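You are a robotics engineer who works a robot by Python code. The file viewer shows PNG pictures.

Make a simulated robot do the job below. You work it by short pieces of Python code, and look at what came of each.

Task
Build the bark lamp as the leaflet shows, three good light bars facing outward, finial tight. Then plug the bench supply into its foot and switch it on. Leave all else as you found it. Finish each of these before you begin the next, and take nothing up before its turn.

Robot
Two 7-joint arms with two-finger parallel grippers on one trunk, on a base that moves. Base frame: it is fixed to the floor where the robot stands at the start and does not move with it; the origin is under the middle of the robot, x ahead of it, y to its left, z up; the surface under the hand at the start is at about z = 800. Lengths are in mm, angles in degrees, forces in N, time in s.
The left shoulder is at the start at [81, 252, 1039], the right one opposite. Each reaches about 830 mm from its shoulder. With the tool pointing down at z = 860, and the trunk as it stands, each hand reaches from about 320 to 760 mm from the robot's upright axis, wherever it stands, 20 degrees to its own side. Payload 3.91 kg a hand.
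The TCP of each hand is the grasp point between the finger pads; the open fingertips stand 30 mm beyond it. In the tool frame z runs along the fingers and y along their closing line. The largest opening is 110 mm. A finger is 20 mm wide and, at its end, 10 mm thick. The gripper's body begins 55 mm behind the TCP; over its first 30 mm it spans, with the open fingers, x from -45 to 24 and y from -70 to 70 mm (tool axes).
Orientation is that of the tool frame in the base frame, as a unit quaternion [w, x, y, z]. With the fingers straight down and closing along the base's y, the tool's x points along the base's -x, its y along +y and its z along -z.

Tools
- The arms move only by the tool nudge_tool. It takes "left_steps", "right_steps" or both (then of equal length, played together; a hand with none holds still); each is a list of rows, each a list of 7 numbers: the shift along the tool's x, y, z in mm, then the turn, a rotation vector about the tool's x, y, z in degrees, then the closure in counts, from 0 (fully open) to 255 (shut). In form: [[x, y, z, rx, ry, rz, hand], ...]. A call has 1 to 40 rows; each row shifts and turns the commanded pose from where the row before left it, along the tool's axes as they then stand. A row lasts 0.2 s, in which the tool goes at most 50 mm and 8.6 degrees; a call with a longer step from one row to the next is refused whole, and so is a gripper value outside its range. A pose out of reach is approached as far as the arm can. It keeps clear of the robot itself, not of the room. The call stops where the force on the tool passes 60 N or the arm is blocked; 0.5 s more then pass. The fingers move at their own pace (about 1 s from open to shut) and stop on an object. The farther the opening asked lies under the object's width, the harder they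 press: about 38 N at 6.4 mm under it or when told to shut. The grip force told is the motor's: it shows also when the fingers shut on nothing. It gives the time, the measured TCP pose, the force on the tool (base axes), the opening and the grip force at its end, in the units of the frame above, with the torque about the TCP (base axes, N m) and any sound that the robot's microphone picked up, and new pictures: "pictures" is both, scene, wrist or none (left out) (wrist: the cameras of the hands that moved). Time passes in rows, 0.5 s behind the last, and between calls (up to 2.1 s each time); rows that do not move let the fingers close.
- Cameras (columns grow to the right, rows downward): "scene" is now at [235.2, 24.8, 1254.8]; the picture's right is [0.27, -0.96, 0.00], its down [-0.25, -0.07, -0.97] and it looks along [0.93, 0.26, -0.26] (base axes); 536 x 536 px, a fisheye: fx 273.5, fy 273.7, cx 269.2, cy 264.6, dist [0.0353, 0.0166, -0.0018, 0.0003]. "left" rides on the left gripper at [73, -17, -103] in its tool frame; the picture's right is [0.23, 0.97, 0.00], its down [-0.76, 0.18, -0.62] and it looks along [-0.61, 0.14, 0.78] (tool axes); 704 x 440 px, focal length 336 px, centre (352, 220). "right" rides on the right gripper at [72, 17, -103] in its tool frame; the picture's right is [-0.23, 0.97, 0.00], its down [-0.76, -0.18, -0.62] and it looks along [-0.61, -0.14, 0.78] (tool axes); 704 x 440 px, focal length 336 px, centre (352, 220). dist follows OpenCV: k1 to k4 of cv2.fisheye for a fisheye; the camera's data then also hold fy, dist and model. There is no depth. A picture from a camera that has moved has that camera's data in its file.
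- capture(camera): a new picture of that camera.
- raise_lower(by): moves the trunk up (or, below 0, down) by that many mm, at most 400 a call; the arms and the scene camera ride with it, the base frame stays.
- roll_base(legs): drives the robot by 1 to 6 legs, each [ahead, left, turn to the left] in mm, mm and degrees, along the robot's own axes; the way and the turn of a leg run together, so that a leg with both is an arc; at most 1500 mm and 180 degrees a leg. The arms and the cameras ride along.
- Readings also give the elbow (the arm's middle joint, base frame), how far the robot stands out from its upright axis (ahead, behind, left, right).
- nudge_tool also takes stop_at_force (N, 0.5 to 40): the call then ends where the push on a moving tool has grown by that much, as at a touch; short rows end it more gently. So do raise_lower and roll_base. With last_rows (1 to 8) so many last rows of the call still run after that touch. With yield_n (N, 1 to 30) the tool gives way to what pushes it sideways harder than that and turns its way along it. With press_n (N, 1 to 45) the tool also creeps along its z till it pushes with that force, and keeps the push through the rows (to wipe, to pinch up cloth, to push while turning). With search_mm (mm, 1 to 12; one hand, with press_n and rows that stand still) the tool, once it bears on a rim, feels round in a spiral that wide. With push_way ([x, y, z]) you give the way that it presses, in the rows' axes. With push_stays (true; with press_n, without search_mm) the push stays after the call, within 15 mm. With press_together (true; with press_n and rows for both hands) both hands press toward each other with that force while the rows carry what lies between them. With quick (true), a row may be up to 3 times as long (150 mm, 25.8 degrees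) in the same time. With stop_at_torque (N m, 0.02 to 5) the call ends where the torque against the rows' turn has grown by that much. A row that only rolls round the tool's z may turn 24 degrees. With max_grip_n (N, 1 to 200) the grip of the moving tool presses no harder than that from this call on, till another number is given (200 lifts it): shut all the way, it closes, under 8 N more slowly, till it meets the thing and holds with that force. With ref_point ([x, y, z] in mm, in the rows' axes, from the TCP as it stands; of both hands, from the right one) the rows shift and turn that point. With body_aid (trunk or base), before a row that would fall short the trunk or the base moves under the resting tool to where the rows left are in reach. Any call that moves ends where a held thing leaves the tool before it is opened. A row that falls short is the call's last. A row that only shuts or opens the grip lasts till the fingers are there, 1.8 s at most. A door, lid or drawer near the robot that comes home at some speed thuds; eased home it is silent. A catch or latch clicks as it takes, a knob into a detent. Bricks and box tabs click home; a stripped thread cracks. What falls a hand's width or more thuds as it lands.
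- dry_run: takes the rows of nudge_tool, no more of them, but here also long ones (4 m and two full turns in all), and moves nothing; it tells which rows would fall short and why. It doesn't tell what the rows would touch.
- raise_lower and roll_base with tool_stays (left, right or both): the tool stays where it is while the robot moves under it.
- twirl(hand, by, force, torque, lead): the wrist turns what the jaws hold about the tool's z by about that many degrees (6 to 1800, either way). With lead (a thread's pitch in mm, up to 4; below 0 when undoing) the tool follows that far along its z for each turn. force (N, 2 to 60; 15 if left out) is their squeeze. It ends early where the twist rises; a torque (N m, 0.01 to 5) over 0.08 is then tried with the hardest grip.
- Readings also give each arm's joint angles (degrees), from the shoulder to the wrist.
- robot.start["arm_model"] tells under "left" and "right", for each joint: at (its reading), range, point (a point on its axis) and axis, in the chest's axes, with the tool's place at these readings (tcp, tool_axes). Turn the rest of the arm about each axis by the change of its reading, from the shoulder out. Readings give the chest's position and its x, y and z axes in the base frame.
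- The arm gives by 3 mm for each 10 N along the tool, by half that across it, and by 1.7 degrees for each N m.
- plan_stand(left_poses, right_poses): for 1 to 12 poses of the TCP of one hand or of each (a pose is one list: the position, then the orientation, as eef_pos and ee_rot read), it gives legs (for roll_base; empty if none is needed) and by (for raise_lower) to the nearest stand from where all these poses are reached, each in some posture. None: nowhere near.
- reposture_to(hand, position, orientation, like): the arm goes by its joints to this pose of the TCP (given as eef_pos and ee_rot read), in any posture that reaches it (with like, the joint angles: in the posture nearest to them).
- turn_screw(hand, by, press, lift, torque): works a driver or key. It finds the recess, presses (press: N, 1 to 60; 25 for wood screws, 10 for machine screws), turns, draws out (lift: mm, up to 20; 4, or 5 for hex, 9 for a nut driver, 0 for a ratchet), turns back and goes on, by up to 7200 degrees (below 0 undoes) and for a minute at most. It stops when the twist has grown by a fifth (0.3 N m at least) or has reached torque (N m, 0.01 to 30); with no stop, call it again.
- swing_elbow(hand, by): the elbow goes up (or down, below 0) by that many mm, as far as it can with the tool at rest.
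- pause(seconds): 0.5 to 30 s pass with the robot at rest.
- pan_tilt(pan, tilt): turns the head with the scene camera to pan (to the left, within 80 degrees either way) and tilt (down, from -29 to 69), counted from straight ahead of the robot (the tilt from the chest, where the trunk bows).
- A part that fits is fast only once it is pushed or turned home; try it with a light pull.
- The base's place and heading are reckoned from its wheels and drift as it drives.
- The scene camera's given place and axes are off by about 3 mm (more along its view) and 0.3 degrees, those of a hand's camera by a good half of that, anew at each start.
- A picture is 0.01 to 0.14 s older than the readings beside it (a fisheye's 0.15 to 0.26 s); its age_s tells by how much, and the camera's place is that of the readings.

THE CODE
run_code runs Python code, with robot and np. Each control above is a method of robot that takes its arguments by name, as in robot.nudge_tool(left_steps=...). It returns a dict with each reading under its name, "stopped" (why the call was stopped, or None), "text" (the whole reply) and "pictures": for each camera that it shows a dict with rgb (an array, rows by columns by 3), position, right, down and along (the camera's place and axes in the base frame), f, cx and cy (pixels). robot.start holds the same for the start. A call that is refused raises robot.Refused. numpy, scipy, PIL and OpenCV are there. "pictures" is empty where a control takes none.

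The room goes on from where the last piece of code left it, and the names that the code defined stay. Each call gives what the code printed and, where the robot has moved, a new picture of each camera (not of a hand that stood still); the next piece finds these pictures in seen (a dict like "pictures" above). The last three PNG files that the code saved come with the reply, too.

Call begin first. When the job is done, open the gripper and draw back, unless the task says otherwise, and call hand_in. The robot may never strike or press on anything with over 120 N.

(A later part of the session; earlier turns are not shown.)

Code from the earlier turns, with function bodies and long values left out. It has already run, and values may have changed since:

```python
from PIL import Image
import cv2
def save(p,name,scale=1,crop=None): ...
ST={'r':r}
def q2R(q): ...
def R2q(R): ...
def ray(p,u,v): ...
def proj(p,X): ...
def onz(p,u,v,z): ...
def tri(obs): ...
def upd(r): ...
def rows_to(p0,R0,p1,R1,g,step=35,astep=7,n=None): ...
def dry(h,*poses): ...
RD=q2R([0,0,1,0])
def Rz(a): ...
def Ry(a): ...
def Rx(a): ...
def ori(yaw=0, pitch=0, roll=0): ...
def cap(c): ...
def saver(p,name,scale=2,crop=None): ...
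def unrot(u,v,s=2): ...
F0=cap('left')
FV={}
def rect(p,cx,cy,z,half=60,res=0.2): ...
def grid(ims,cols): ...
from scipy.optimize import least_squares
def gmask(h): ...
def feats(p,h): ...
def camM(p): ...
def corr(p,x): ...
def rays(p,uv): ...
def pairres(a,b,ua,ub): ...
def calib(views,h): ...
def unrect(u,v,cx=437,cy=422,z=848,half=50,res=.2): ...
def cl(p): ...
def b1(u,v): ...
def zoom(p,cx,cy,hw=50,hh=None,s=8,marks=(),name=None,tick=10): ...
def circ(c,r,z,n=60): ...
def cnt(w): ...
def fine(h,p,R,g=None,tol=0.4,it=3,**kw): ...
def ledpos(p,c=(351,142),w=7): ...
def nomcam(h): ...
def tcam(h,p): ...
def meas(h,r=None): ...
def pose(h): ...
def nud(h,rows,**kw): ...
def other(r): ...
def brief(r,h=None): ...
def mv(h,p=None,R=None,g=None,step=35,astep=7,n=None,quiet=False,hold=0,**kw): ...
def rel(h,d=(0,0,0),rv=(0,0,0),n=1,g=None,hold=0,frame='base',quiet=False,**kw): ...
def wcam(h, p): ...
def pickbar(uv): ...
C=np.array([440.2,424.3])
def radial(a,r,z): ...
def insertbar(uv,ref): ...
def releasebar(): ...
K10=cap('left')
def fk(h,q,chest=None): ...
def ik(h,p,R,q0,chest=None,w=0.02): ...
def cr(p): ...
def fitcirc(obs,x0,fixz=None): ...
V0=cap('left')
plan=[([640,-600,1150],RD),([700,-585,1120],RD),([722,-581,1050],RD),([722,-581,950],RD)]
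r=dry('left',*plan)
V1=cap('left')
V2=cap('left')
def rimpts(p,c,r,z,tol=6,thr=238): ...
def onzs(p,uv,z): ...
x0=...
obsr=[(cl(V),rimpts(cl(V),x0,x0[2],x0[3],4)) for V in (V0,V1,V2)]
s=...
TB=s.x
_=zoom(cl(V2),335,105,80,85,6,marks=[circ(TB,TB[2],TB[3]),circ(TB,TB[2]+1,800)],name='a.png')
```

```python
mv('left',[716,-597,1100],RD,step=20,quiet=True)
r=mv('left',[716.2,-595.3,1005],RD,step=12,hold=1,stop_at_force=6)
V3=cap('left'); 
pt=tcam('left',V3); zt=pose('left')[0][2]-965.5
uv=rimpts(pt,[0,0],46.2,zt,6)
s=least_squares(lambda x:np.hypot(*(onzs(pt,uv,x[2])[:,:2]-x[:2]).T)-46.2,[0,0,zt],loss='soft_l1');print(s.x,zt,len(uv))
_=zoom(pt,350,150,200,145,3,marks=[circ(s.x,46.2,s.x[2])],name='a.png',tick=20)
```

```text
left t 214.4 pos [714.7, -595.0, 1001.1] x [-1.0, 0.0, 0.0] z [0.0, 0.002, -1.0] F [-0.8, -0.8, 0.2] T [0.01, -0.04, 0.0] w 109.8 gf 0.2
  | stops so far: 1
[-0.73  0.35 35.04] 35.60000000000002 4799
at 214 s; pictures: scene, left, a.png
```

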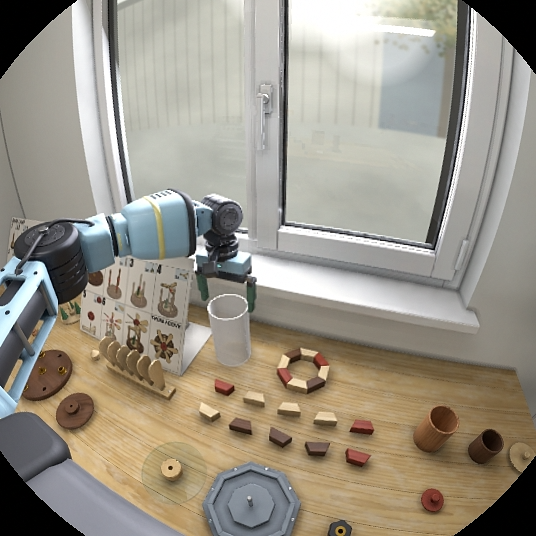

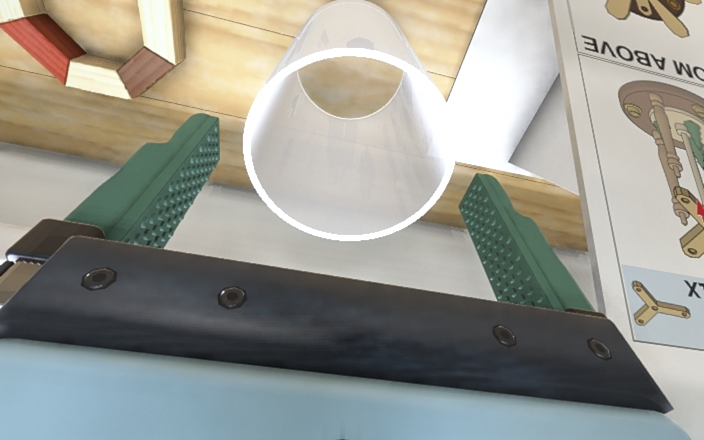

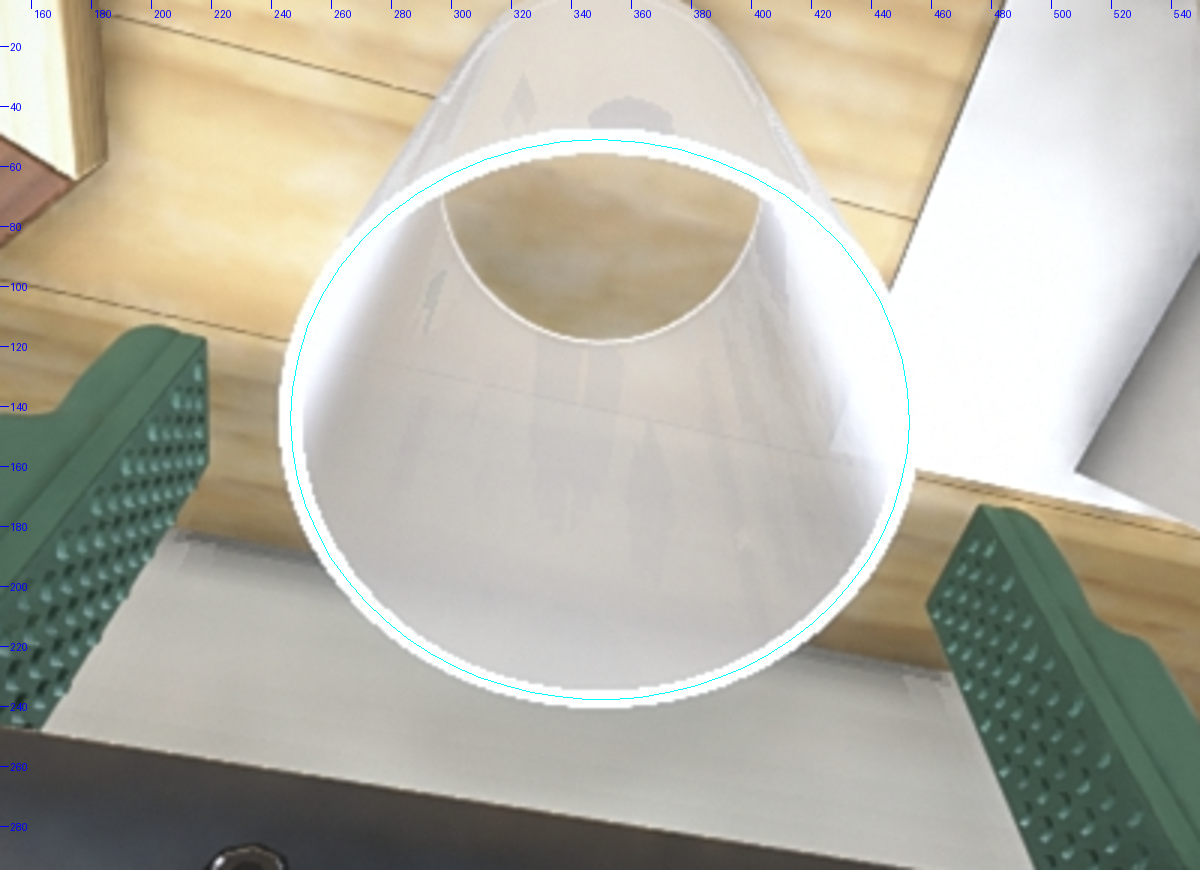

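```python
r=rel('left',(-0.7,0.3,37),frame='tool',n=5,stop_at_force=4,hold=1)
assert not r['stopped']
r=rel('left',g=255,max_grip_n=20,hold=3)
V4=cap('left')
r=rel('left',(0,0,20),n=5,stop_at_force=12,hold=2)
V5=cap('left')
Image.fromarray(grid([V4['rgb'],V5['rgb']],1)).resize((1408,1760)).save('a.png')
```

```text
left t 216.3 pos [715.8, -594.6, 963.7] x [-1.0, 0.0, 0.0] z [0.0, 0.002, -1.0] F [0.0, 0.1, 0.2] T [-0.02, 0.01, 0.0] w 109.8 gf 0.0
  | stops so far: 1
left t 217.9 pos [715.7, -594.6, 963.8] x [-1.0, 0.0, -0.002] z [0.002, 0.0, -1.0] F [-0.3, 0.7, 0.3] T [-0.03, 0.01, -0.02] w 95.6 gf 18.6
  | stops so far: 1
left t 219.6 pos [714.8, -594.2, 983.3] x [-1.0, 0.0, 0.0] z [0.0, 0.002, -1.0] F [0.1, 0.6, -1.0] T [-0.01, 0.0, 0.01] w 95.6 gf 18.9
  | stops so far: 1
at 220 s; pictures: scene, left, a.png
```

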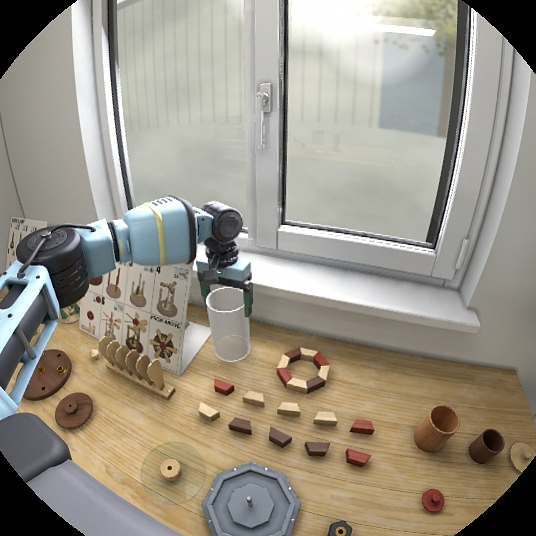

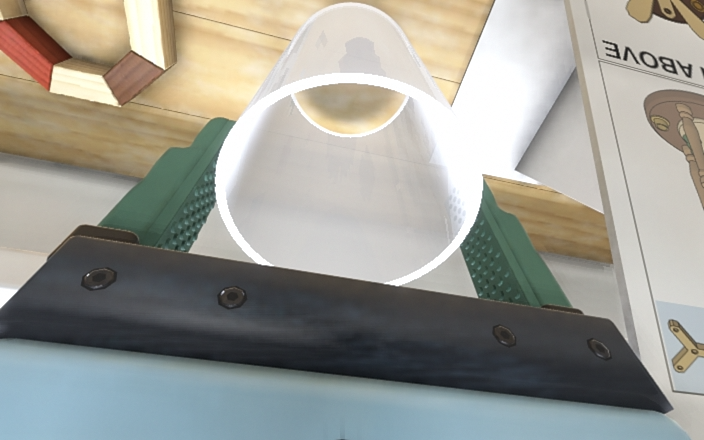

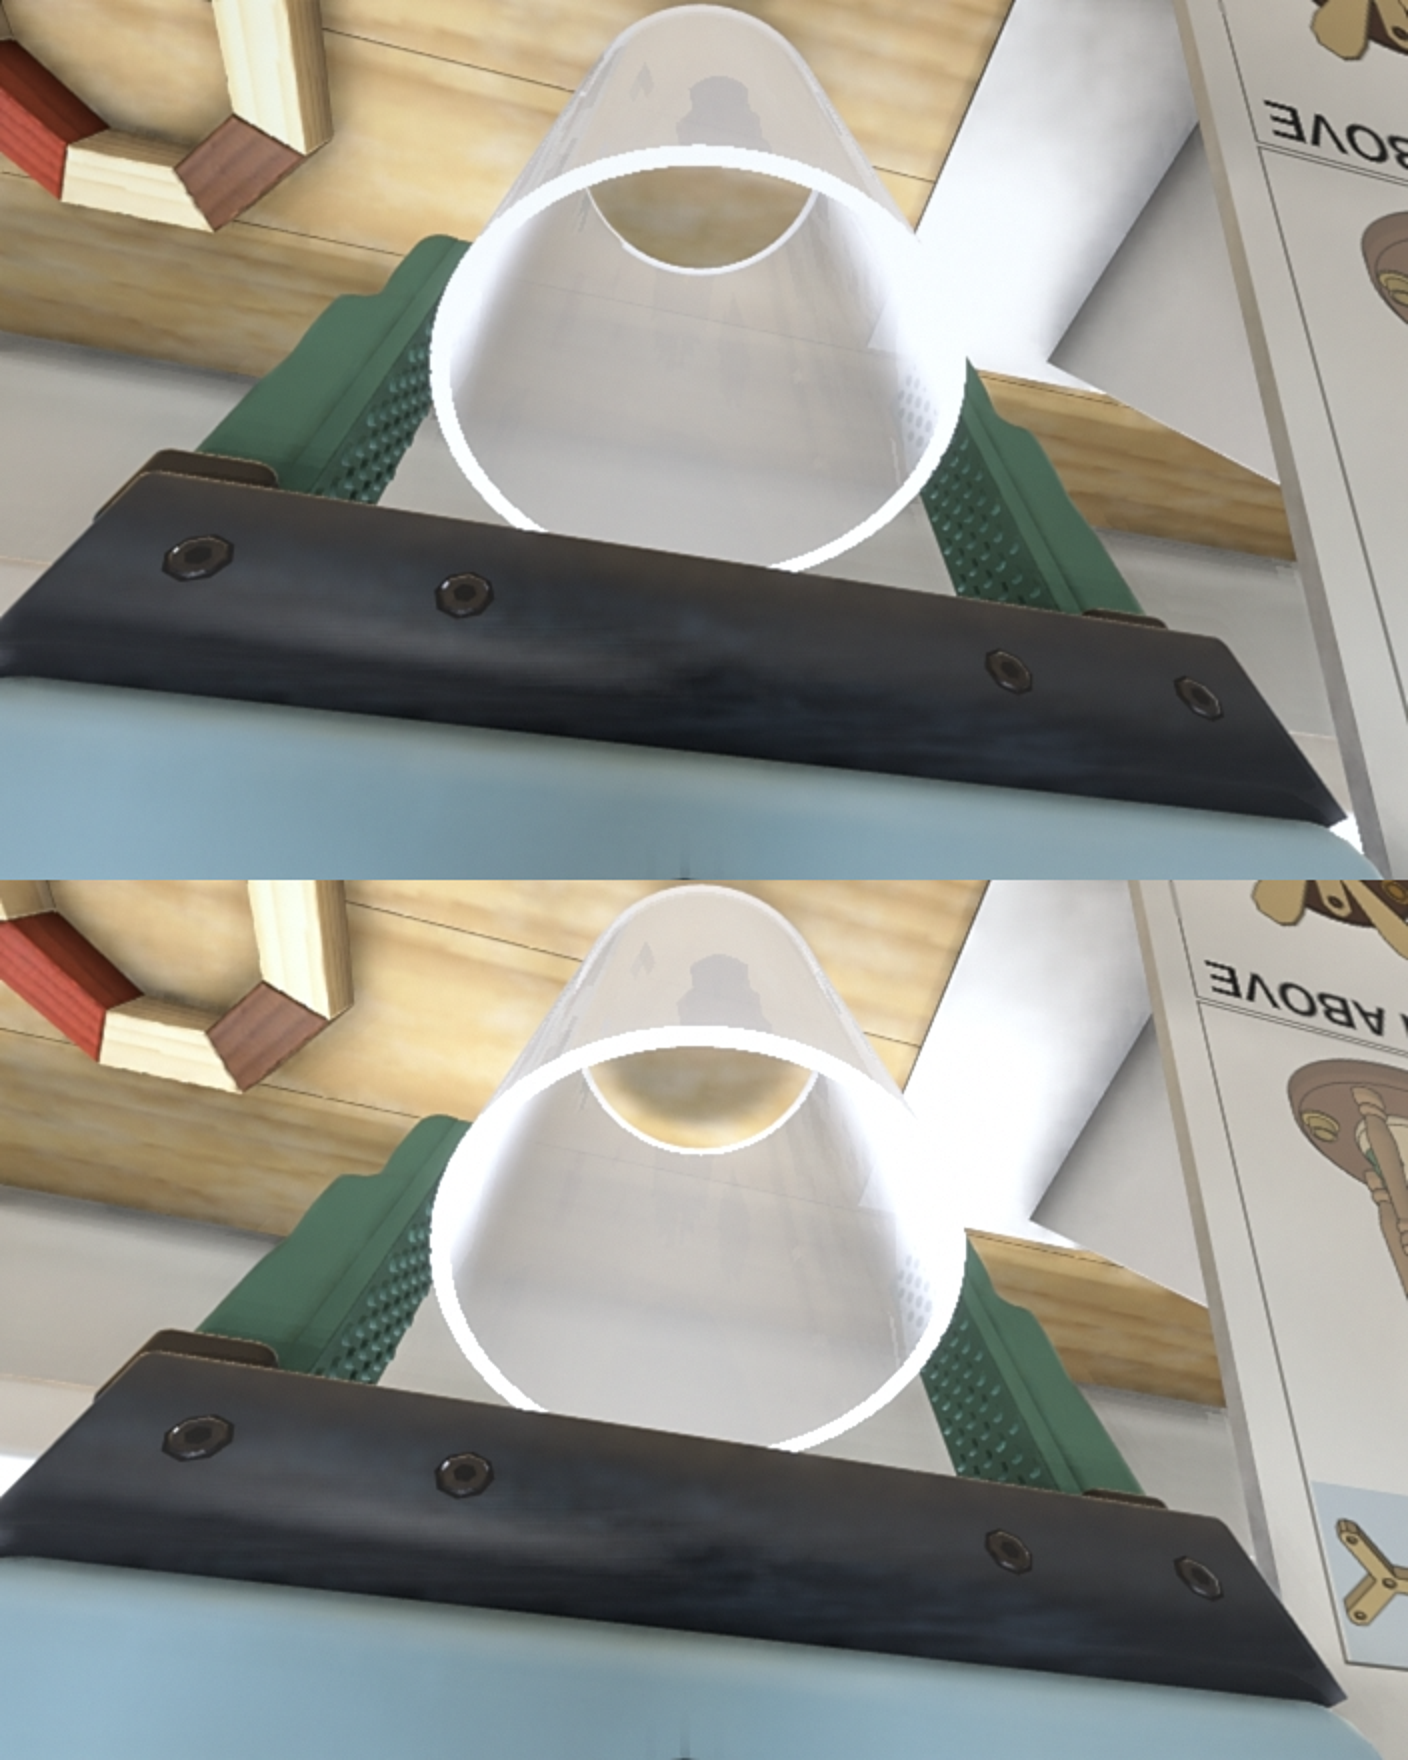

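```python
def brief(r,h=None):
    for hh in ([h] if h else ['left','right']):
        R=q2R(r[hh+'_ee_rot'])
        print(hh,'t',r['t'],'pos',r[hh+'_eef_pos'],'x',np.round(R[:,0],3).tolist(),'z',np.round(R[:,2],3).tolist(),'F',r[hh+'_wrist_force'],'T',r[hh+'_torque'],'w',r[hh+'_width'],'gf',r[hh+'_gripper_force'])
    if r['stopped']: print('  STOPPED',r['stopped'])
    extra=[l for l in r['text'].split('\n') if not any(l.startswith(k) for k in ('t:','left_','right_','trunk travel','robot x','stands out','chest ','head pan','stopped','left joints allow','right joints allow','stops so far'))]
    if extra: print('  |',' / '.join(extra))
plan=[([700,-600,1110],RD),([600,-590,1240],RD),([490,-500,1240],RD)]
r=dry('left',*plan); assert 'every row' in r['text']
for p,R in plan: mv('left',p,R,step=15)
print(ST['r']['stands out'],ST['r']['left_joint angles'],ST['r']['left_elbow'])
```

```text
every row is in reach
left t 221.8 pos [699.3, -599.2, 1109.4] x [-1.0, 0.0, -0.002] z [0.002, 0.002, -1.0] F [0.9, 0.1, -0.6] T [-0.04, -0.02, 0.0] w 94.6 gf 19.3
left t 224.3 pos [598.4, -589.5, 1239.7] x [-1.0, 0.0, -0.002] z [0.002, 0.0, -1.0] F [0.4, 0.7, -0.9] T [0.01, 0.02, 0.04] w 94.6 gf 19.1
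left t 226.7 pos [490.2, -499.0, 1238.9] x [-1.0, 0.002, -0.002] z [0.002, -0.0, -1.0] F [0.6, -0.1, -1.3] T [0.02, -0.02, -0.01] w 94.6 gf 19.2
[449.0, 280.0, 610.0, 630.0] [-0.7, 118.8, 52.2, 101.8, 121.9, -106.4, 35.2] [239.1, -352.2, 1328.0]
at 227 s; pictures: scene, left
```

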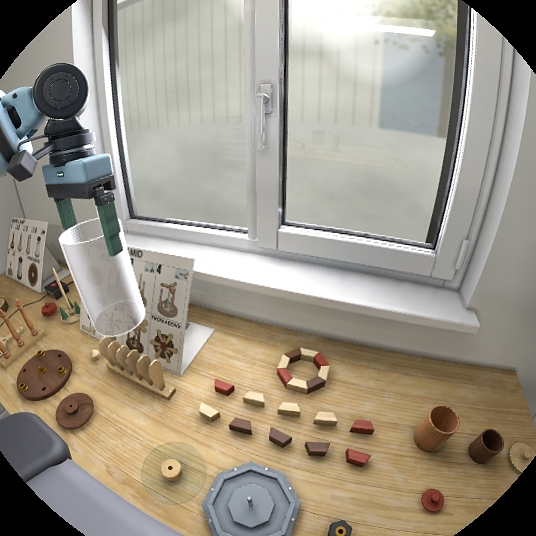

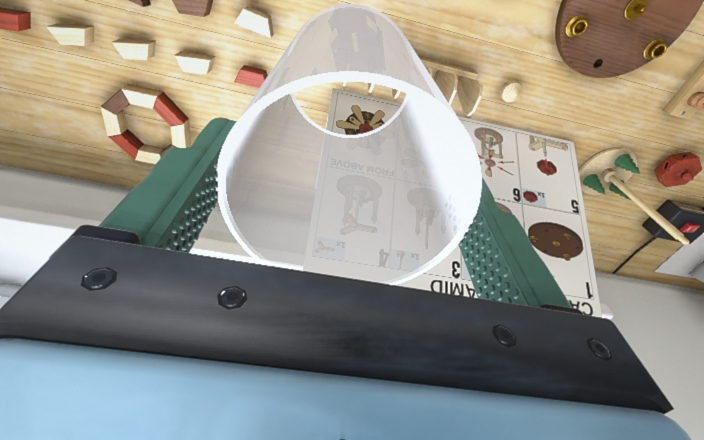

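```python
V6=cap('left')
r=other(robot.roll_base(legs=[[-150,0,0],[0,883,0],[58,0,0]])); brief(r,'left'); print(r['robot x, y, heading'])
r=upd(robot.pan_tilt(pan=50,tilt=30))
V7=cap('left')
Image.fromarray(grid([V6['rgb'],V7['rgb']],1)).resize((1408,1760)).save('a.png')
```

```text
left t 236.9 pos [400.0, 378.7, 1240.1] x [-1.0, 0.0, -0.002] z [0.002, 0.002, -1.0] F [-1.1, -0.2, -2.1] T [0.02, 0.0, -0.02] w 94.6 gf 19.7
[0.0, -3.4, -0.3]
at 238 s; pictures: scene, right, left, a.png
```

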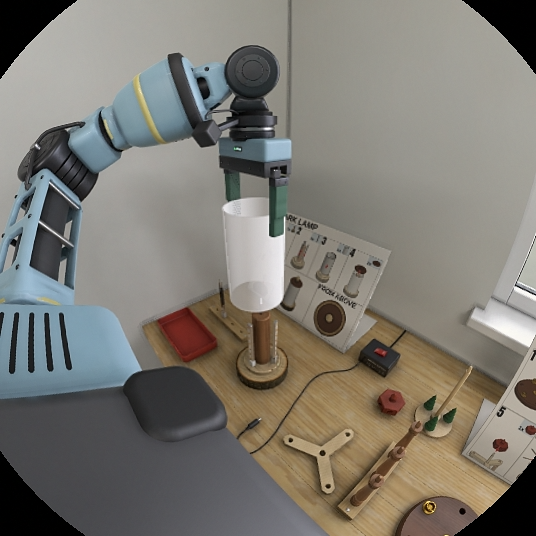

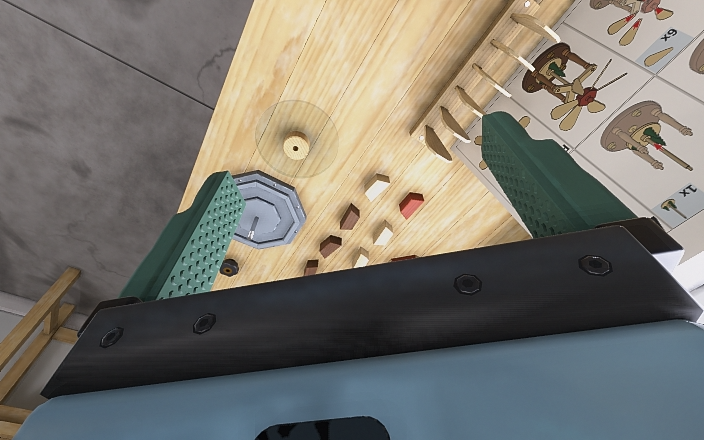

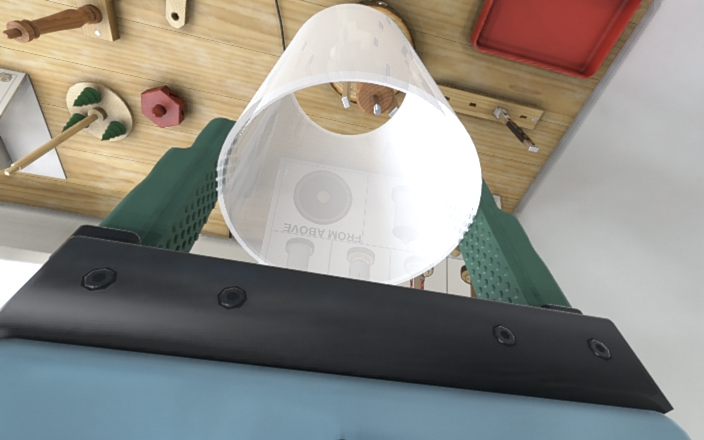

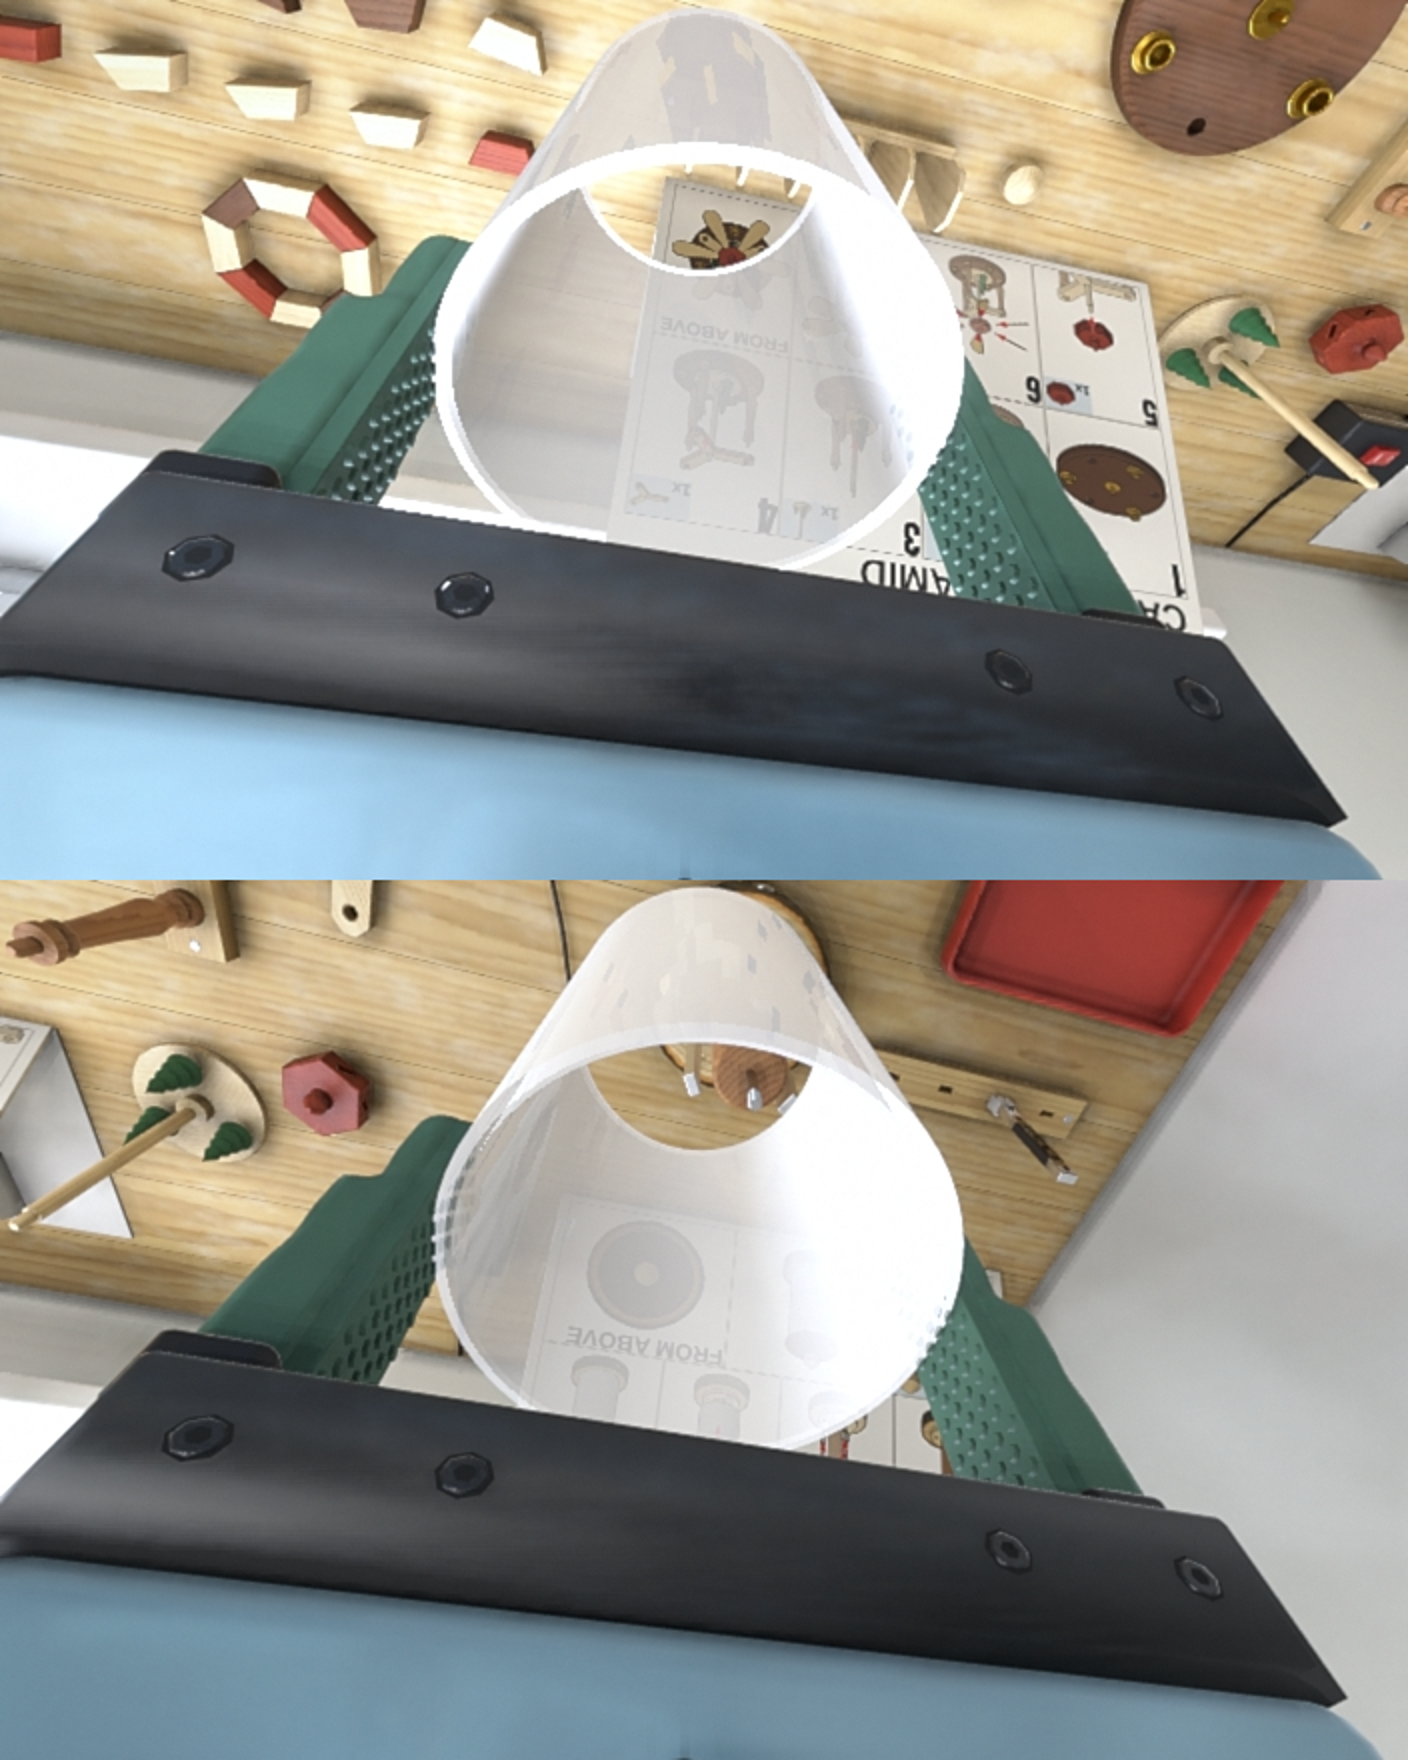

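```python
print('rod',tri([(cl(FV[-120]),344.8,179.3),(cl(K10),337.5,185.7),(cl(F0),342,199)]))
mv('left',[400,520,1235],RD,step=15,hold=1); W0=cap('left'); w0=wcam('left',W0)
mv('left',[440,424,1215],RD,step=15,hold=2); W1=cap('left'); w1=wcam('left',W1)
pt=tcam('left',W1)
_=zoom(pt,350,75,85,75,7,marks=[circ([0,0],48,163),circ([0,0],45,163)],name='a.png')
_=zoom(w0,255,70,85,70,7,marks=[circ(C,44.5,838.5),circ(C,20,981),[*C,1021]],name='b.png')
```

```text
rod (array([ 440.73,  423.5 , 1026.63]), [array([0.1, 0.1]), array([0.8, 0.3]), array([-0.8, -0.3])])
left t 240.8 pos [399.5, 519.3, 1234.8] x [-1.0, 0.0, 0.0] z [0.0, 0.0, -1.0] F [-0.3, 0.2, -1.7] T [0.01, -0.01, -0.01] w 94.6 gf 19.3
left t 242.9 pos [438.4, 423.7, 1214.7] x [-1.0, 0.0, -0.002] z [0.002, 0.0, -1.0] F [0.0, 0.2, -1.4] T [0.0, 0.01, 0.02] w 94.6 gf 19.2
at 243 s; pictures: scene, left, a.png, b.png
```

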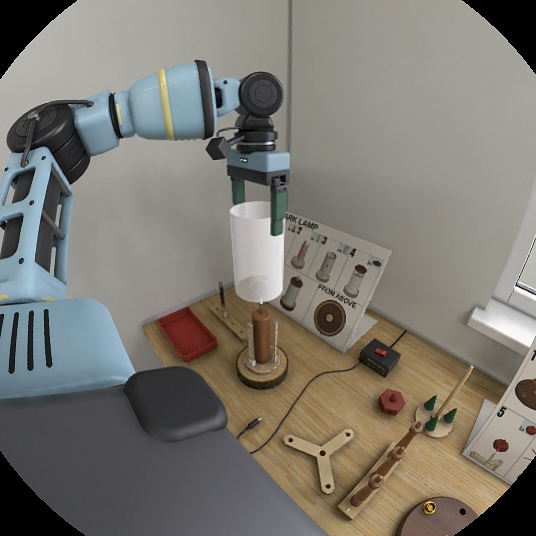

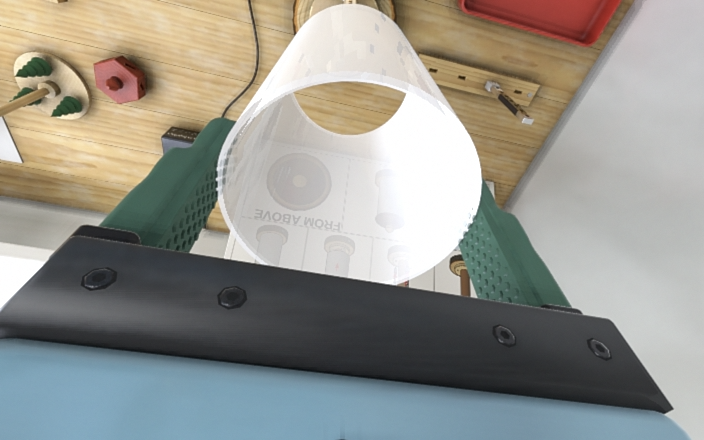

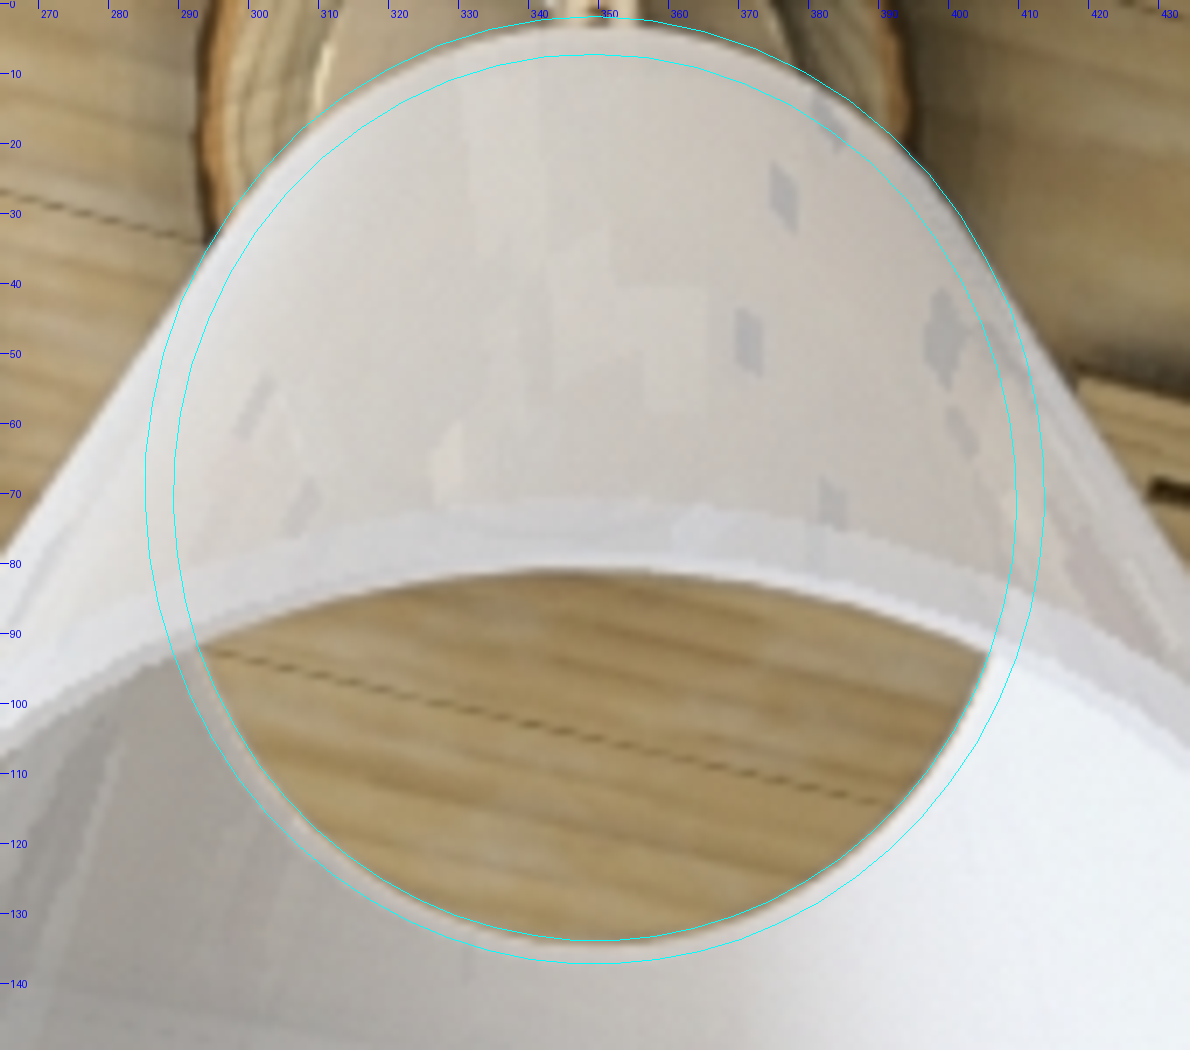

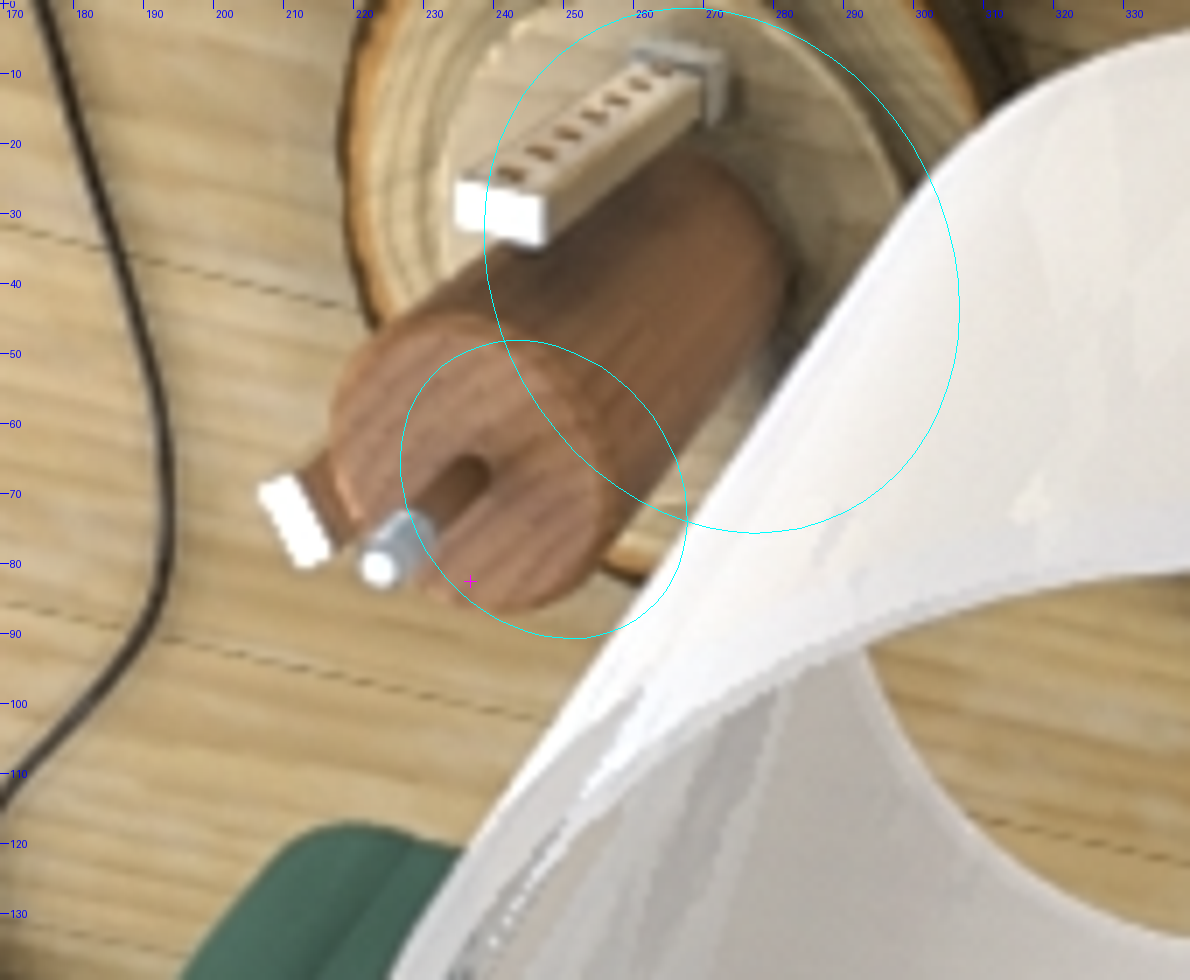

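```python
print(onz(w0,223.7,80.5,1026.6),onz(w0,241,30,971.5),onz(w0,211.5,74,971.5))
mv('left',[405,412,1205],RD,step=10,hold=2); W2=cap('left'); w2=wcam('left',W2)
mv('left',[400,320,1205],RD,step=15,hold=2); W3=cap('left'); w3=wcam('left',W3)
_=zoom(w2,350,105,60,40,10,name='a.png')
_=zoom(w3,470,100,75,75,8,name='b.png')
```

```text
[ 438.94  414.43 1026.6 ] [407.57 415.2  971.5 ] [454.96 386.32 971.5 ]
left t 244.1 pos [404.5, 410.2, 1205.2] x [-1.0, 0.0, -0.002] z [0.002, 0.002, -1.0] F [0.2, 0.4, -1.3] T [0.01, 0.01, -0.02] w 94.6 gf 19.5
left t 246.1 pos [400.3, 318.1, 1204.0] x [-1.0, 0.0, 0.0] z [0.0, 0.0, -1.0] F [-0.5, 0.0, -2.0] T [-0.02, 0.0, -0.01] w 94.6 gf 19.3
at 246 s; pictures: scene, left, a.png, b.png
```

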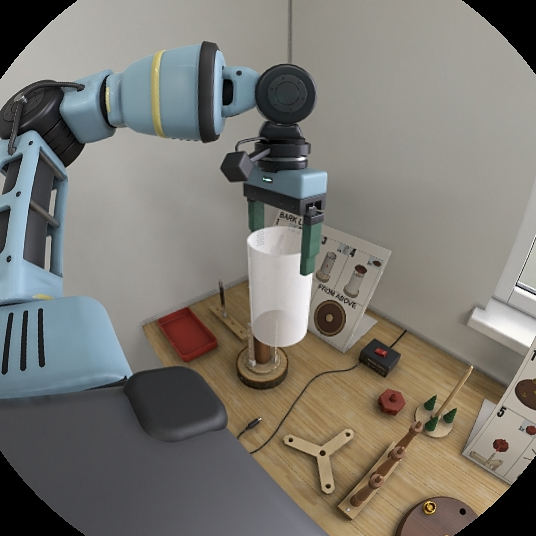

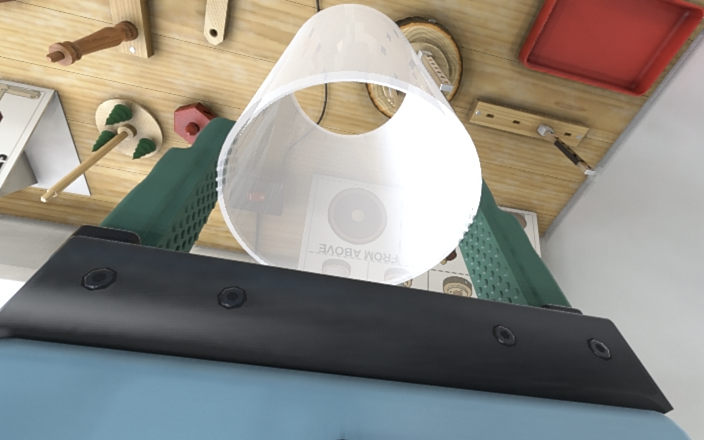

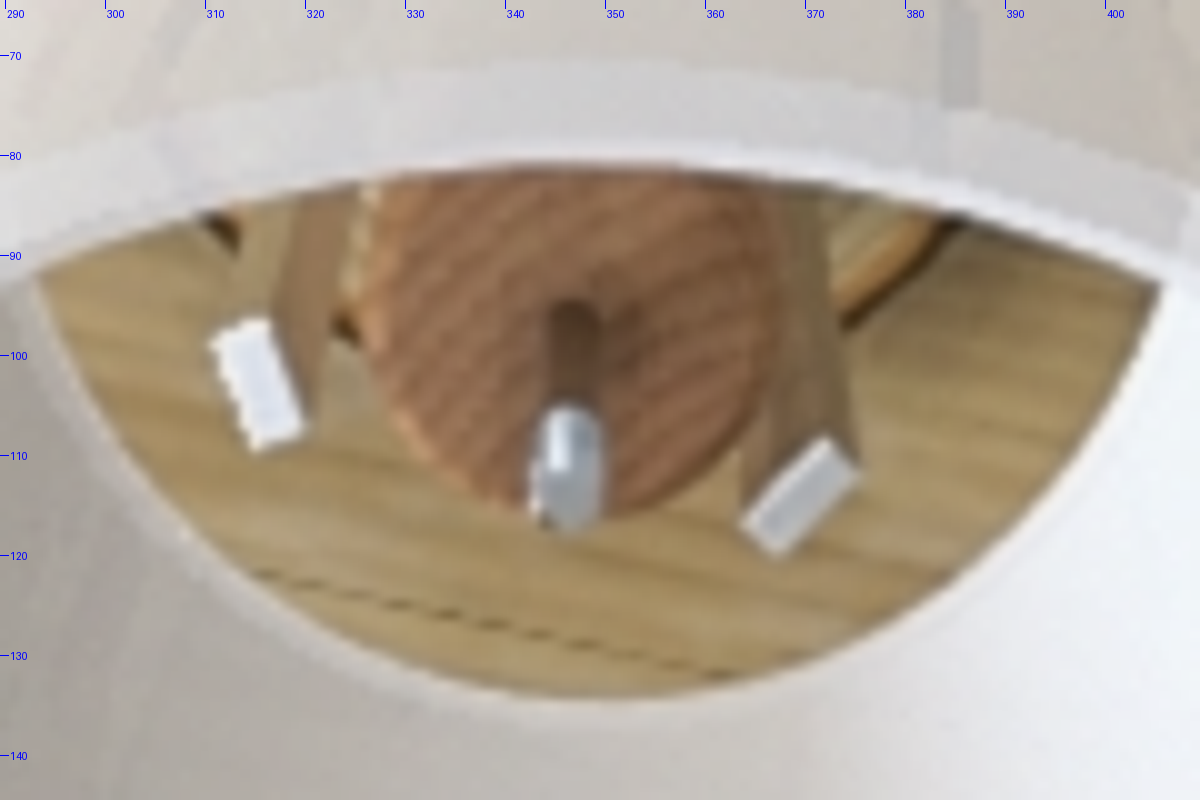

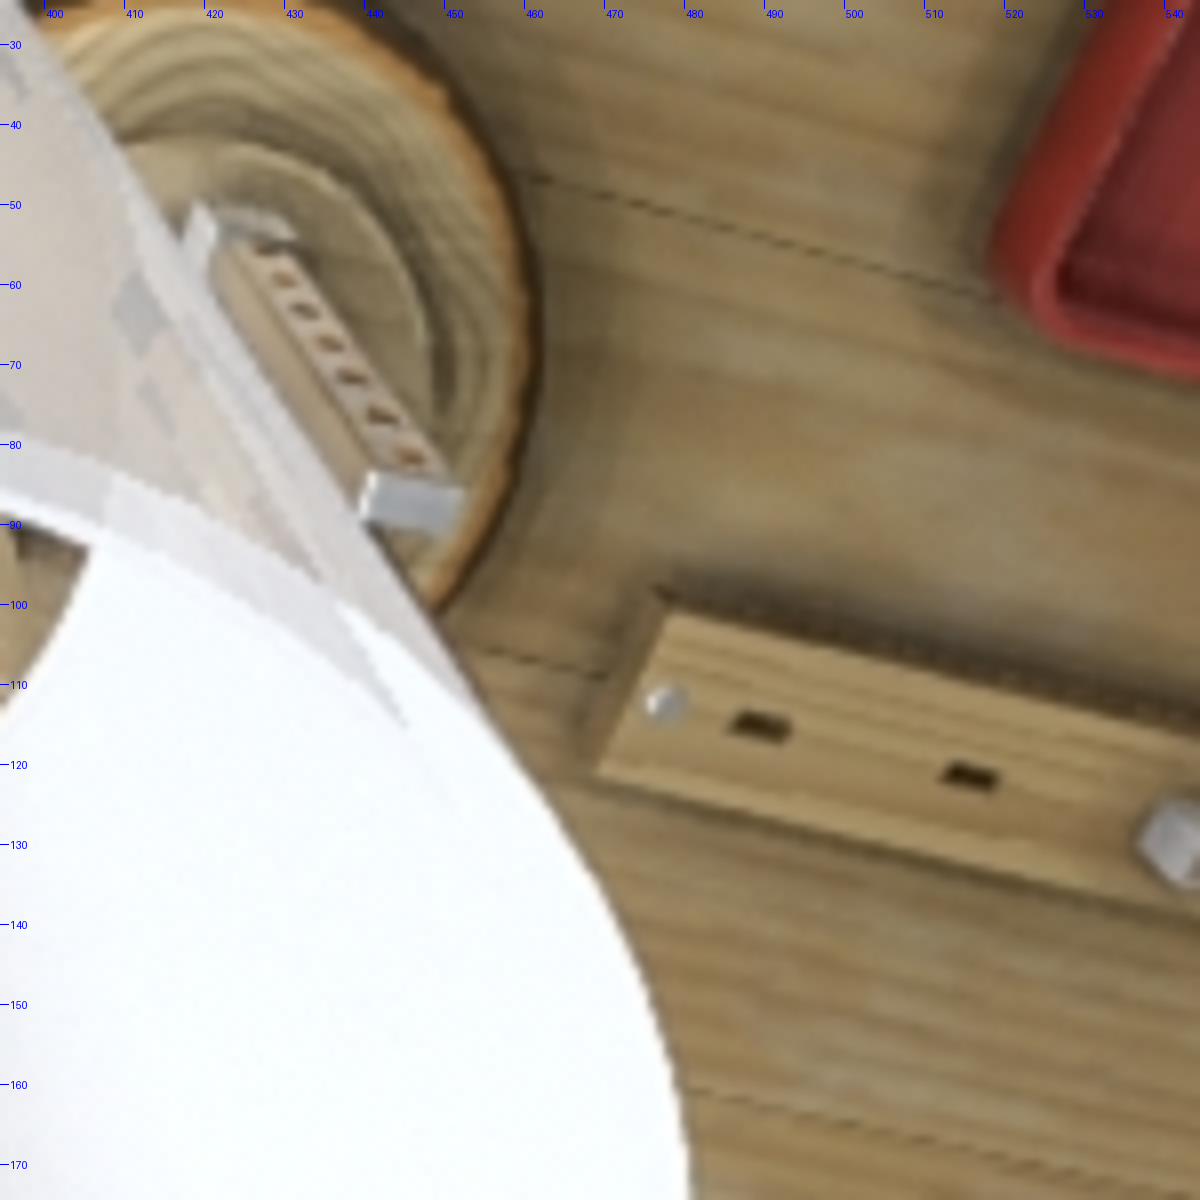

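```python
a=onz(w2,346.3,114.8,1026.6);b=onz(w2,315.3,103,971.5);c=onz(w2,369.7,114.2,971.5);d=onz(w3,445.8,87.5,971.5)
print(a,b,c,d,(b+c+d)/3)
C=(a[:2]+(b+c+d)[:2]/3+onz(w0,223.7,80.5,1026.6)[:2])/3;print(C)
mv('left',[C[0]-.5,C[1],1205],RD,step=15,hold=1)
r=mv('left',[C[0]-.5,C[1],1120],RD,step=10,hold=1,stop_at_force=3); W4=cap('left'); w4=wcam('left',W4)
assert not r['stopped']
r=mv('left',[C[0]-.5,C[1],1020],RD,step=10,hold=1,stop_at_force=3); W5=cap('left'); w5=wcam('left',W5)
_=zoom(w4,350,75,85,75,7,marks=[[*C,1026.6],circ(C,20,981),circ(C,44.5,838.5)],name='a.png')
_=zoom(w5,350,100,110,100,5,marks=[[*C,1026.6],circ(C,20,981),circ(C,44.5,838.5)],name='b.png')
```

```text
[ 439.43  416.28 1026.6 ] [455.49 387.64 971.5 ] [454.78 443.5  971.5 ] [408.05 416.72 971.5 ] [439.44 415.95 971.5 ]
[439.27 415.55]
left t 248.1 pos [438.8, 415.8, 1203.5] x [-1.0, 0.0, 0.0] z [0.0, 0.0, -1.0] F [-0.5, 0.3, -1.3] T [0.01, -0.02, 0.02] w 94.6 gf 19.6
left t 251.9 pos [439.3, 415.3, 1118.5] x [-1.0, 0.0, 0.0] z [0.0, 0.0, -1.0] F [-0.3, 0.4, -2.1] T [-0.03, -0.03, -0.02] w 94.6 gf 19.1
left t 256.3 pos [439.2, 415.6, 1019.9] x [-1.0, 0.0, 0.0] z [0.0, 0.002, -1.0] F [0.4, 0.3, -1.4] T [0.01, -0.01, 0.02] w 94.6 gf 19.1
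at 256 s; pictures: scene, left, a.png, b.png
```

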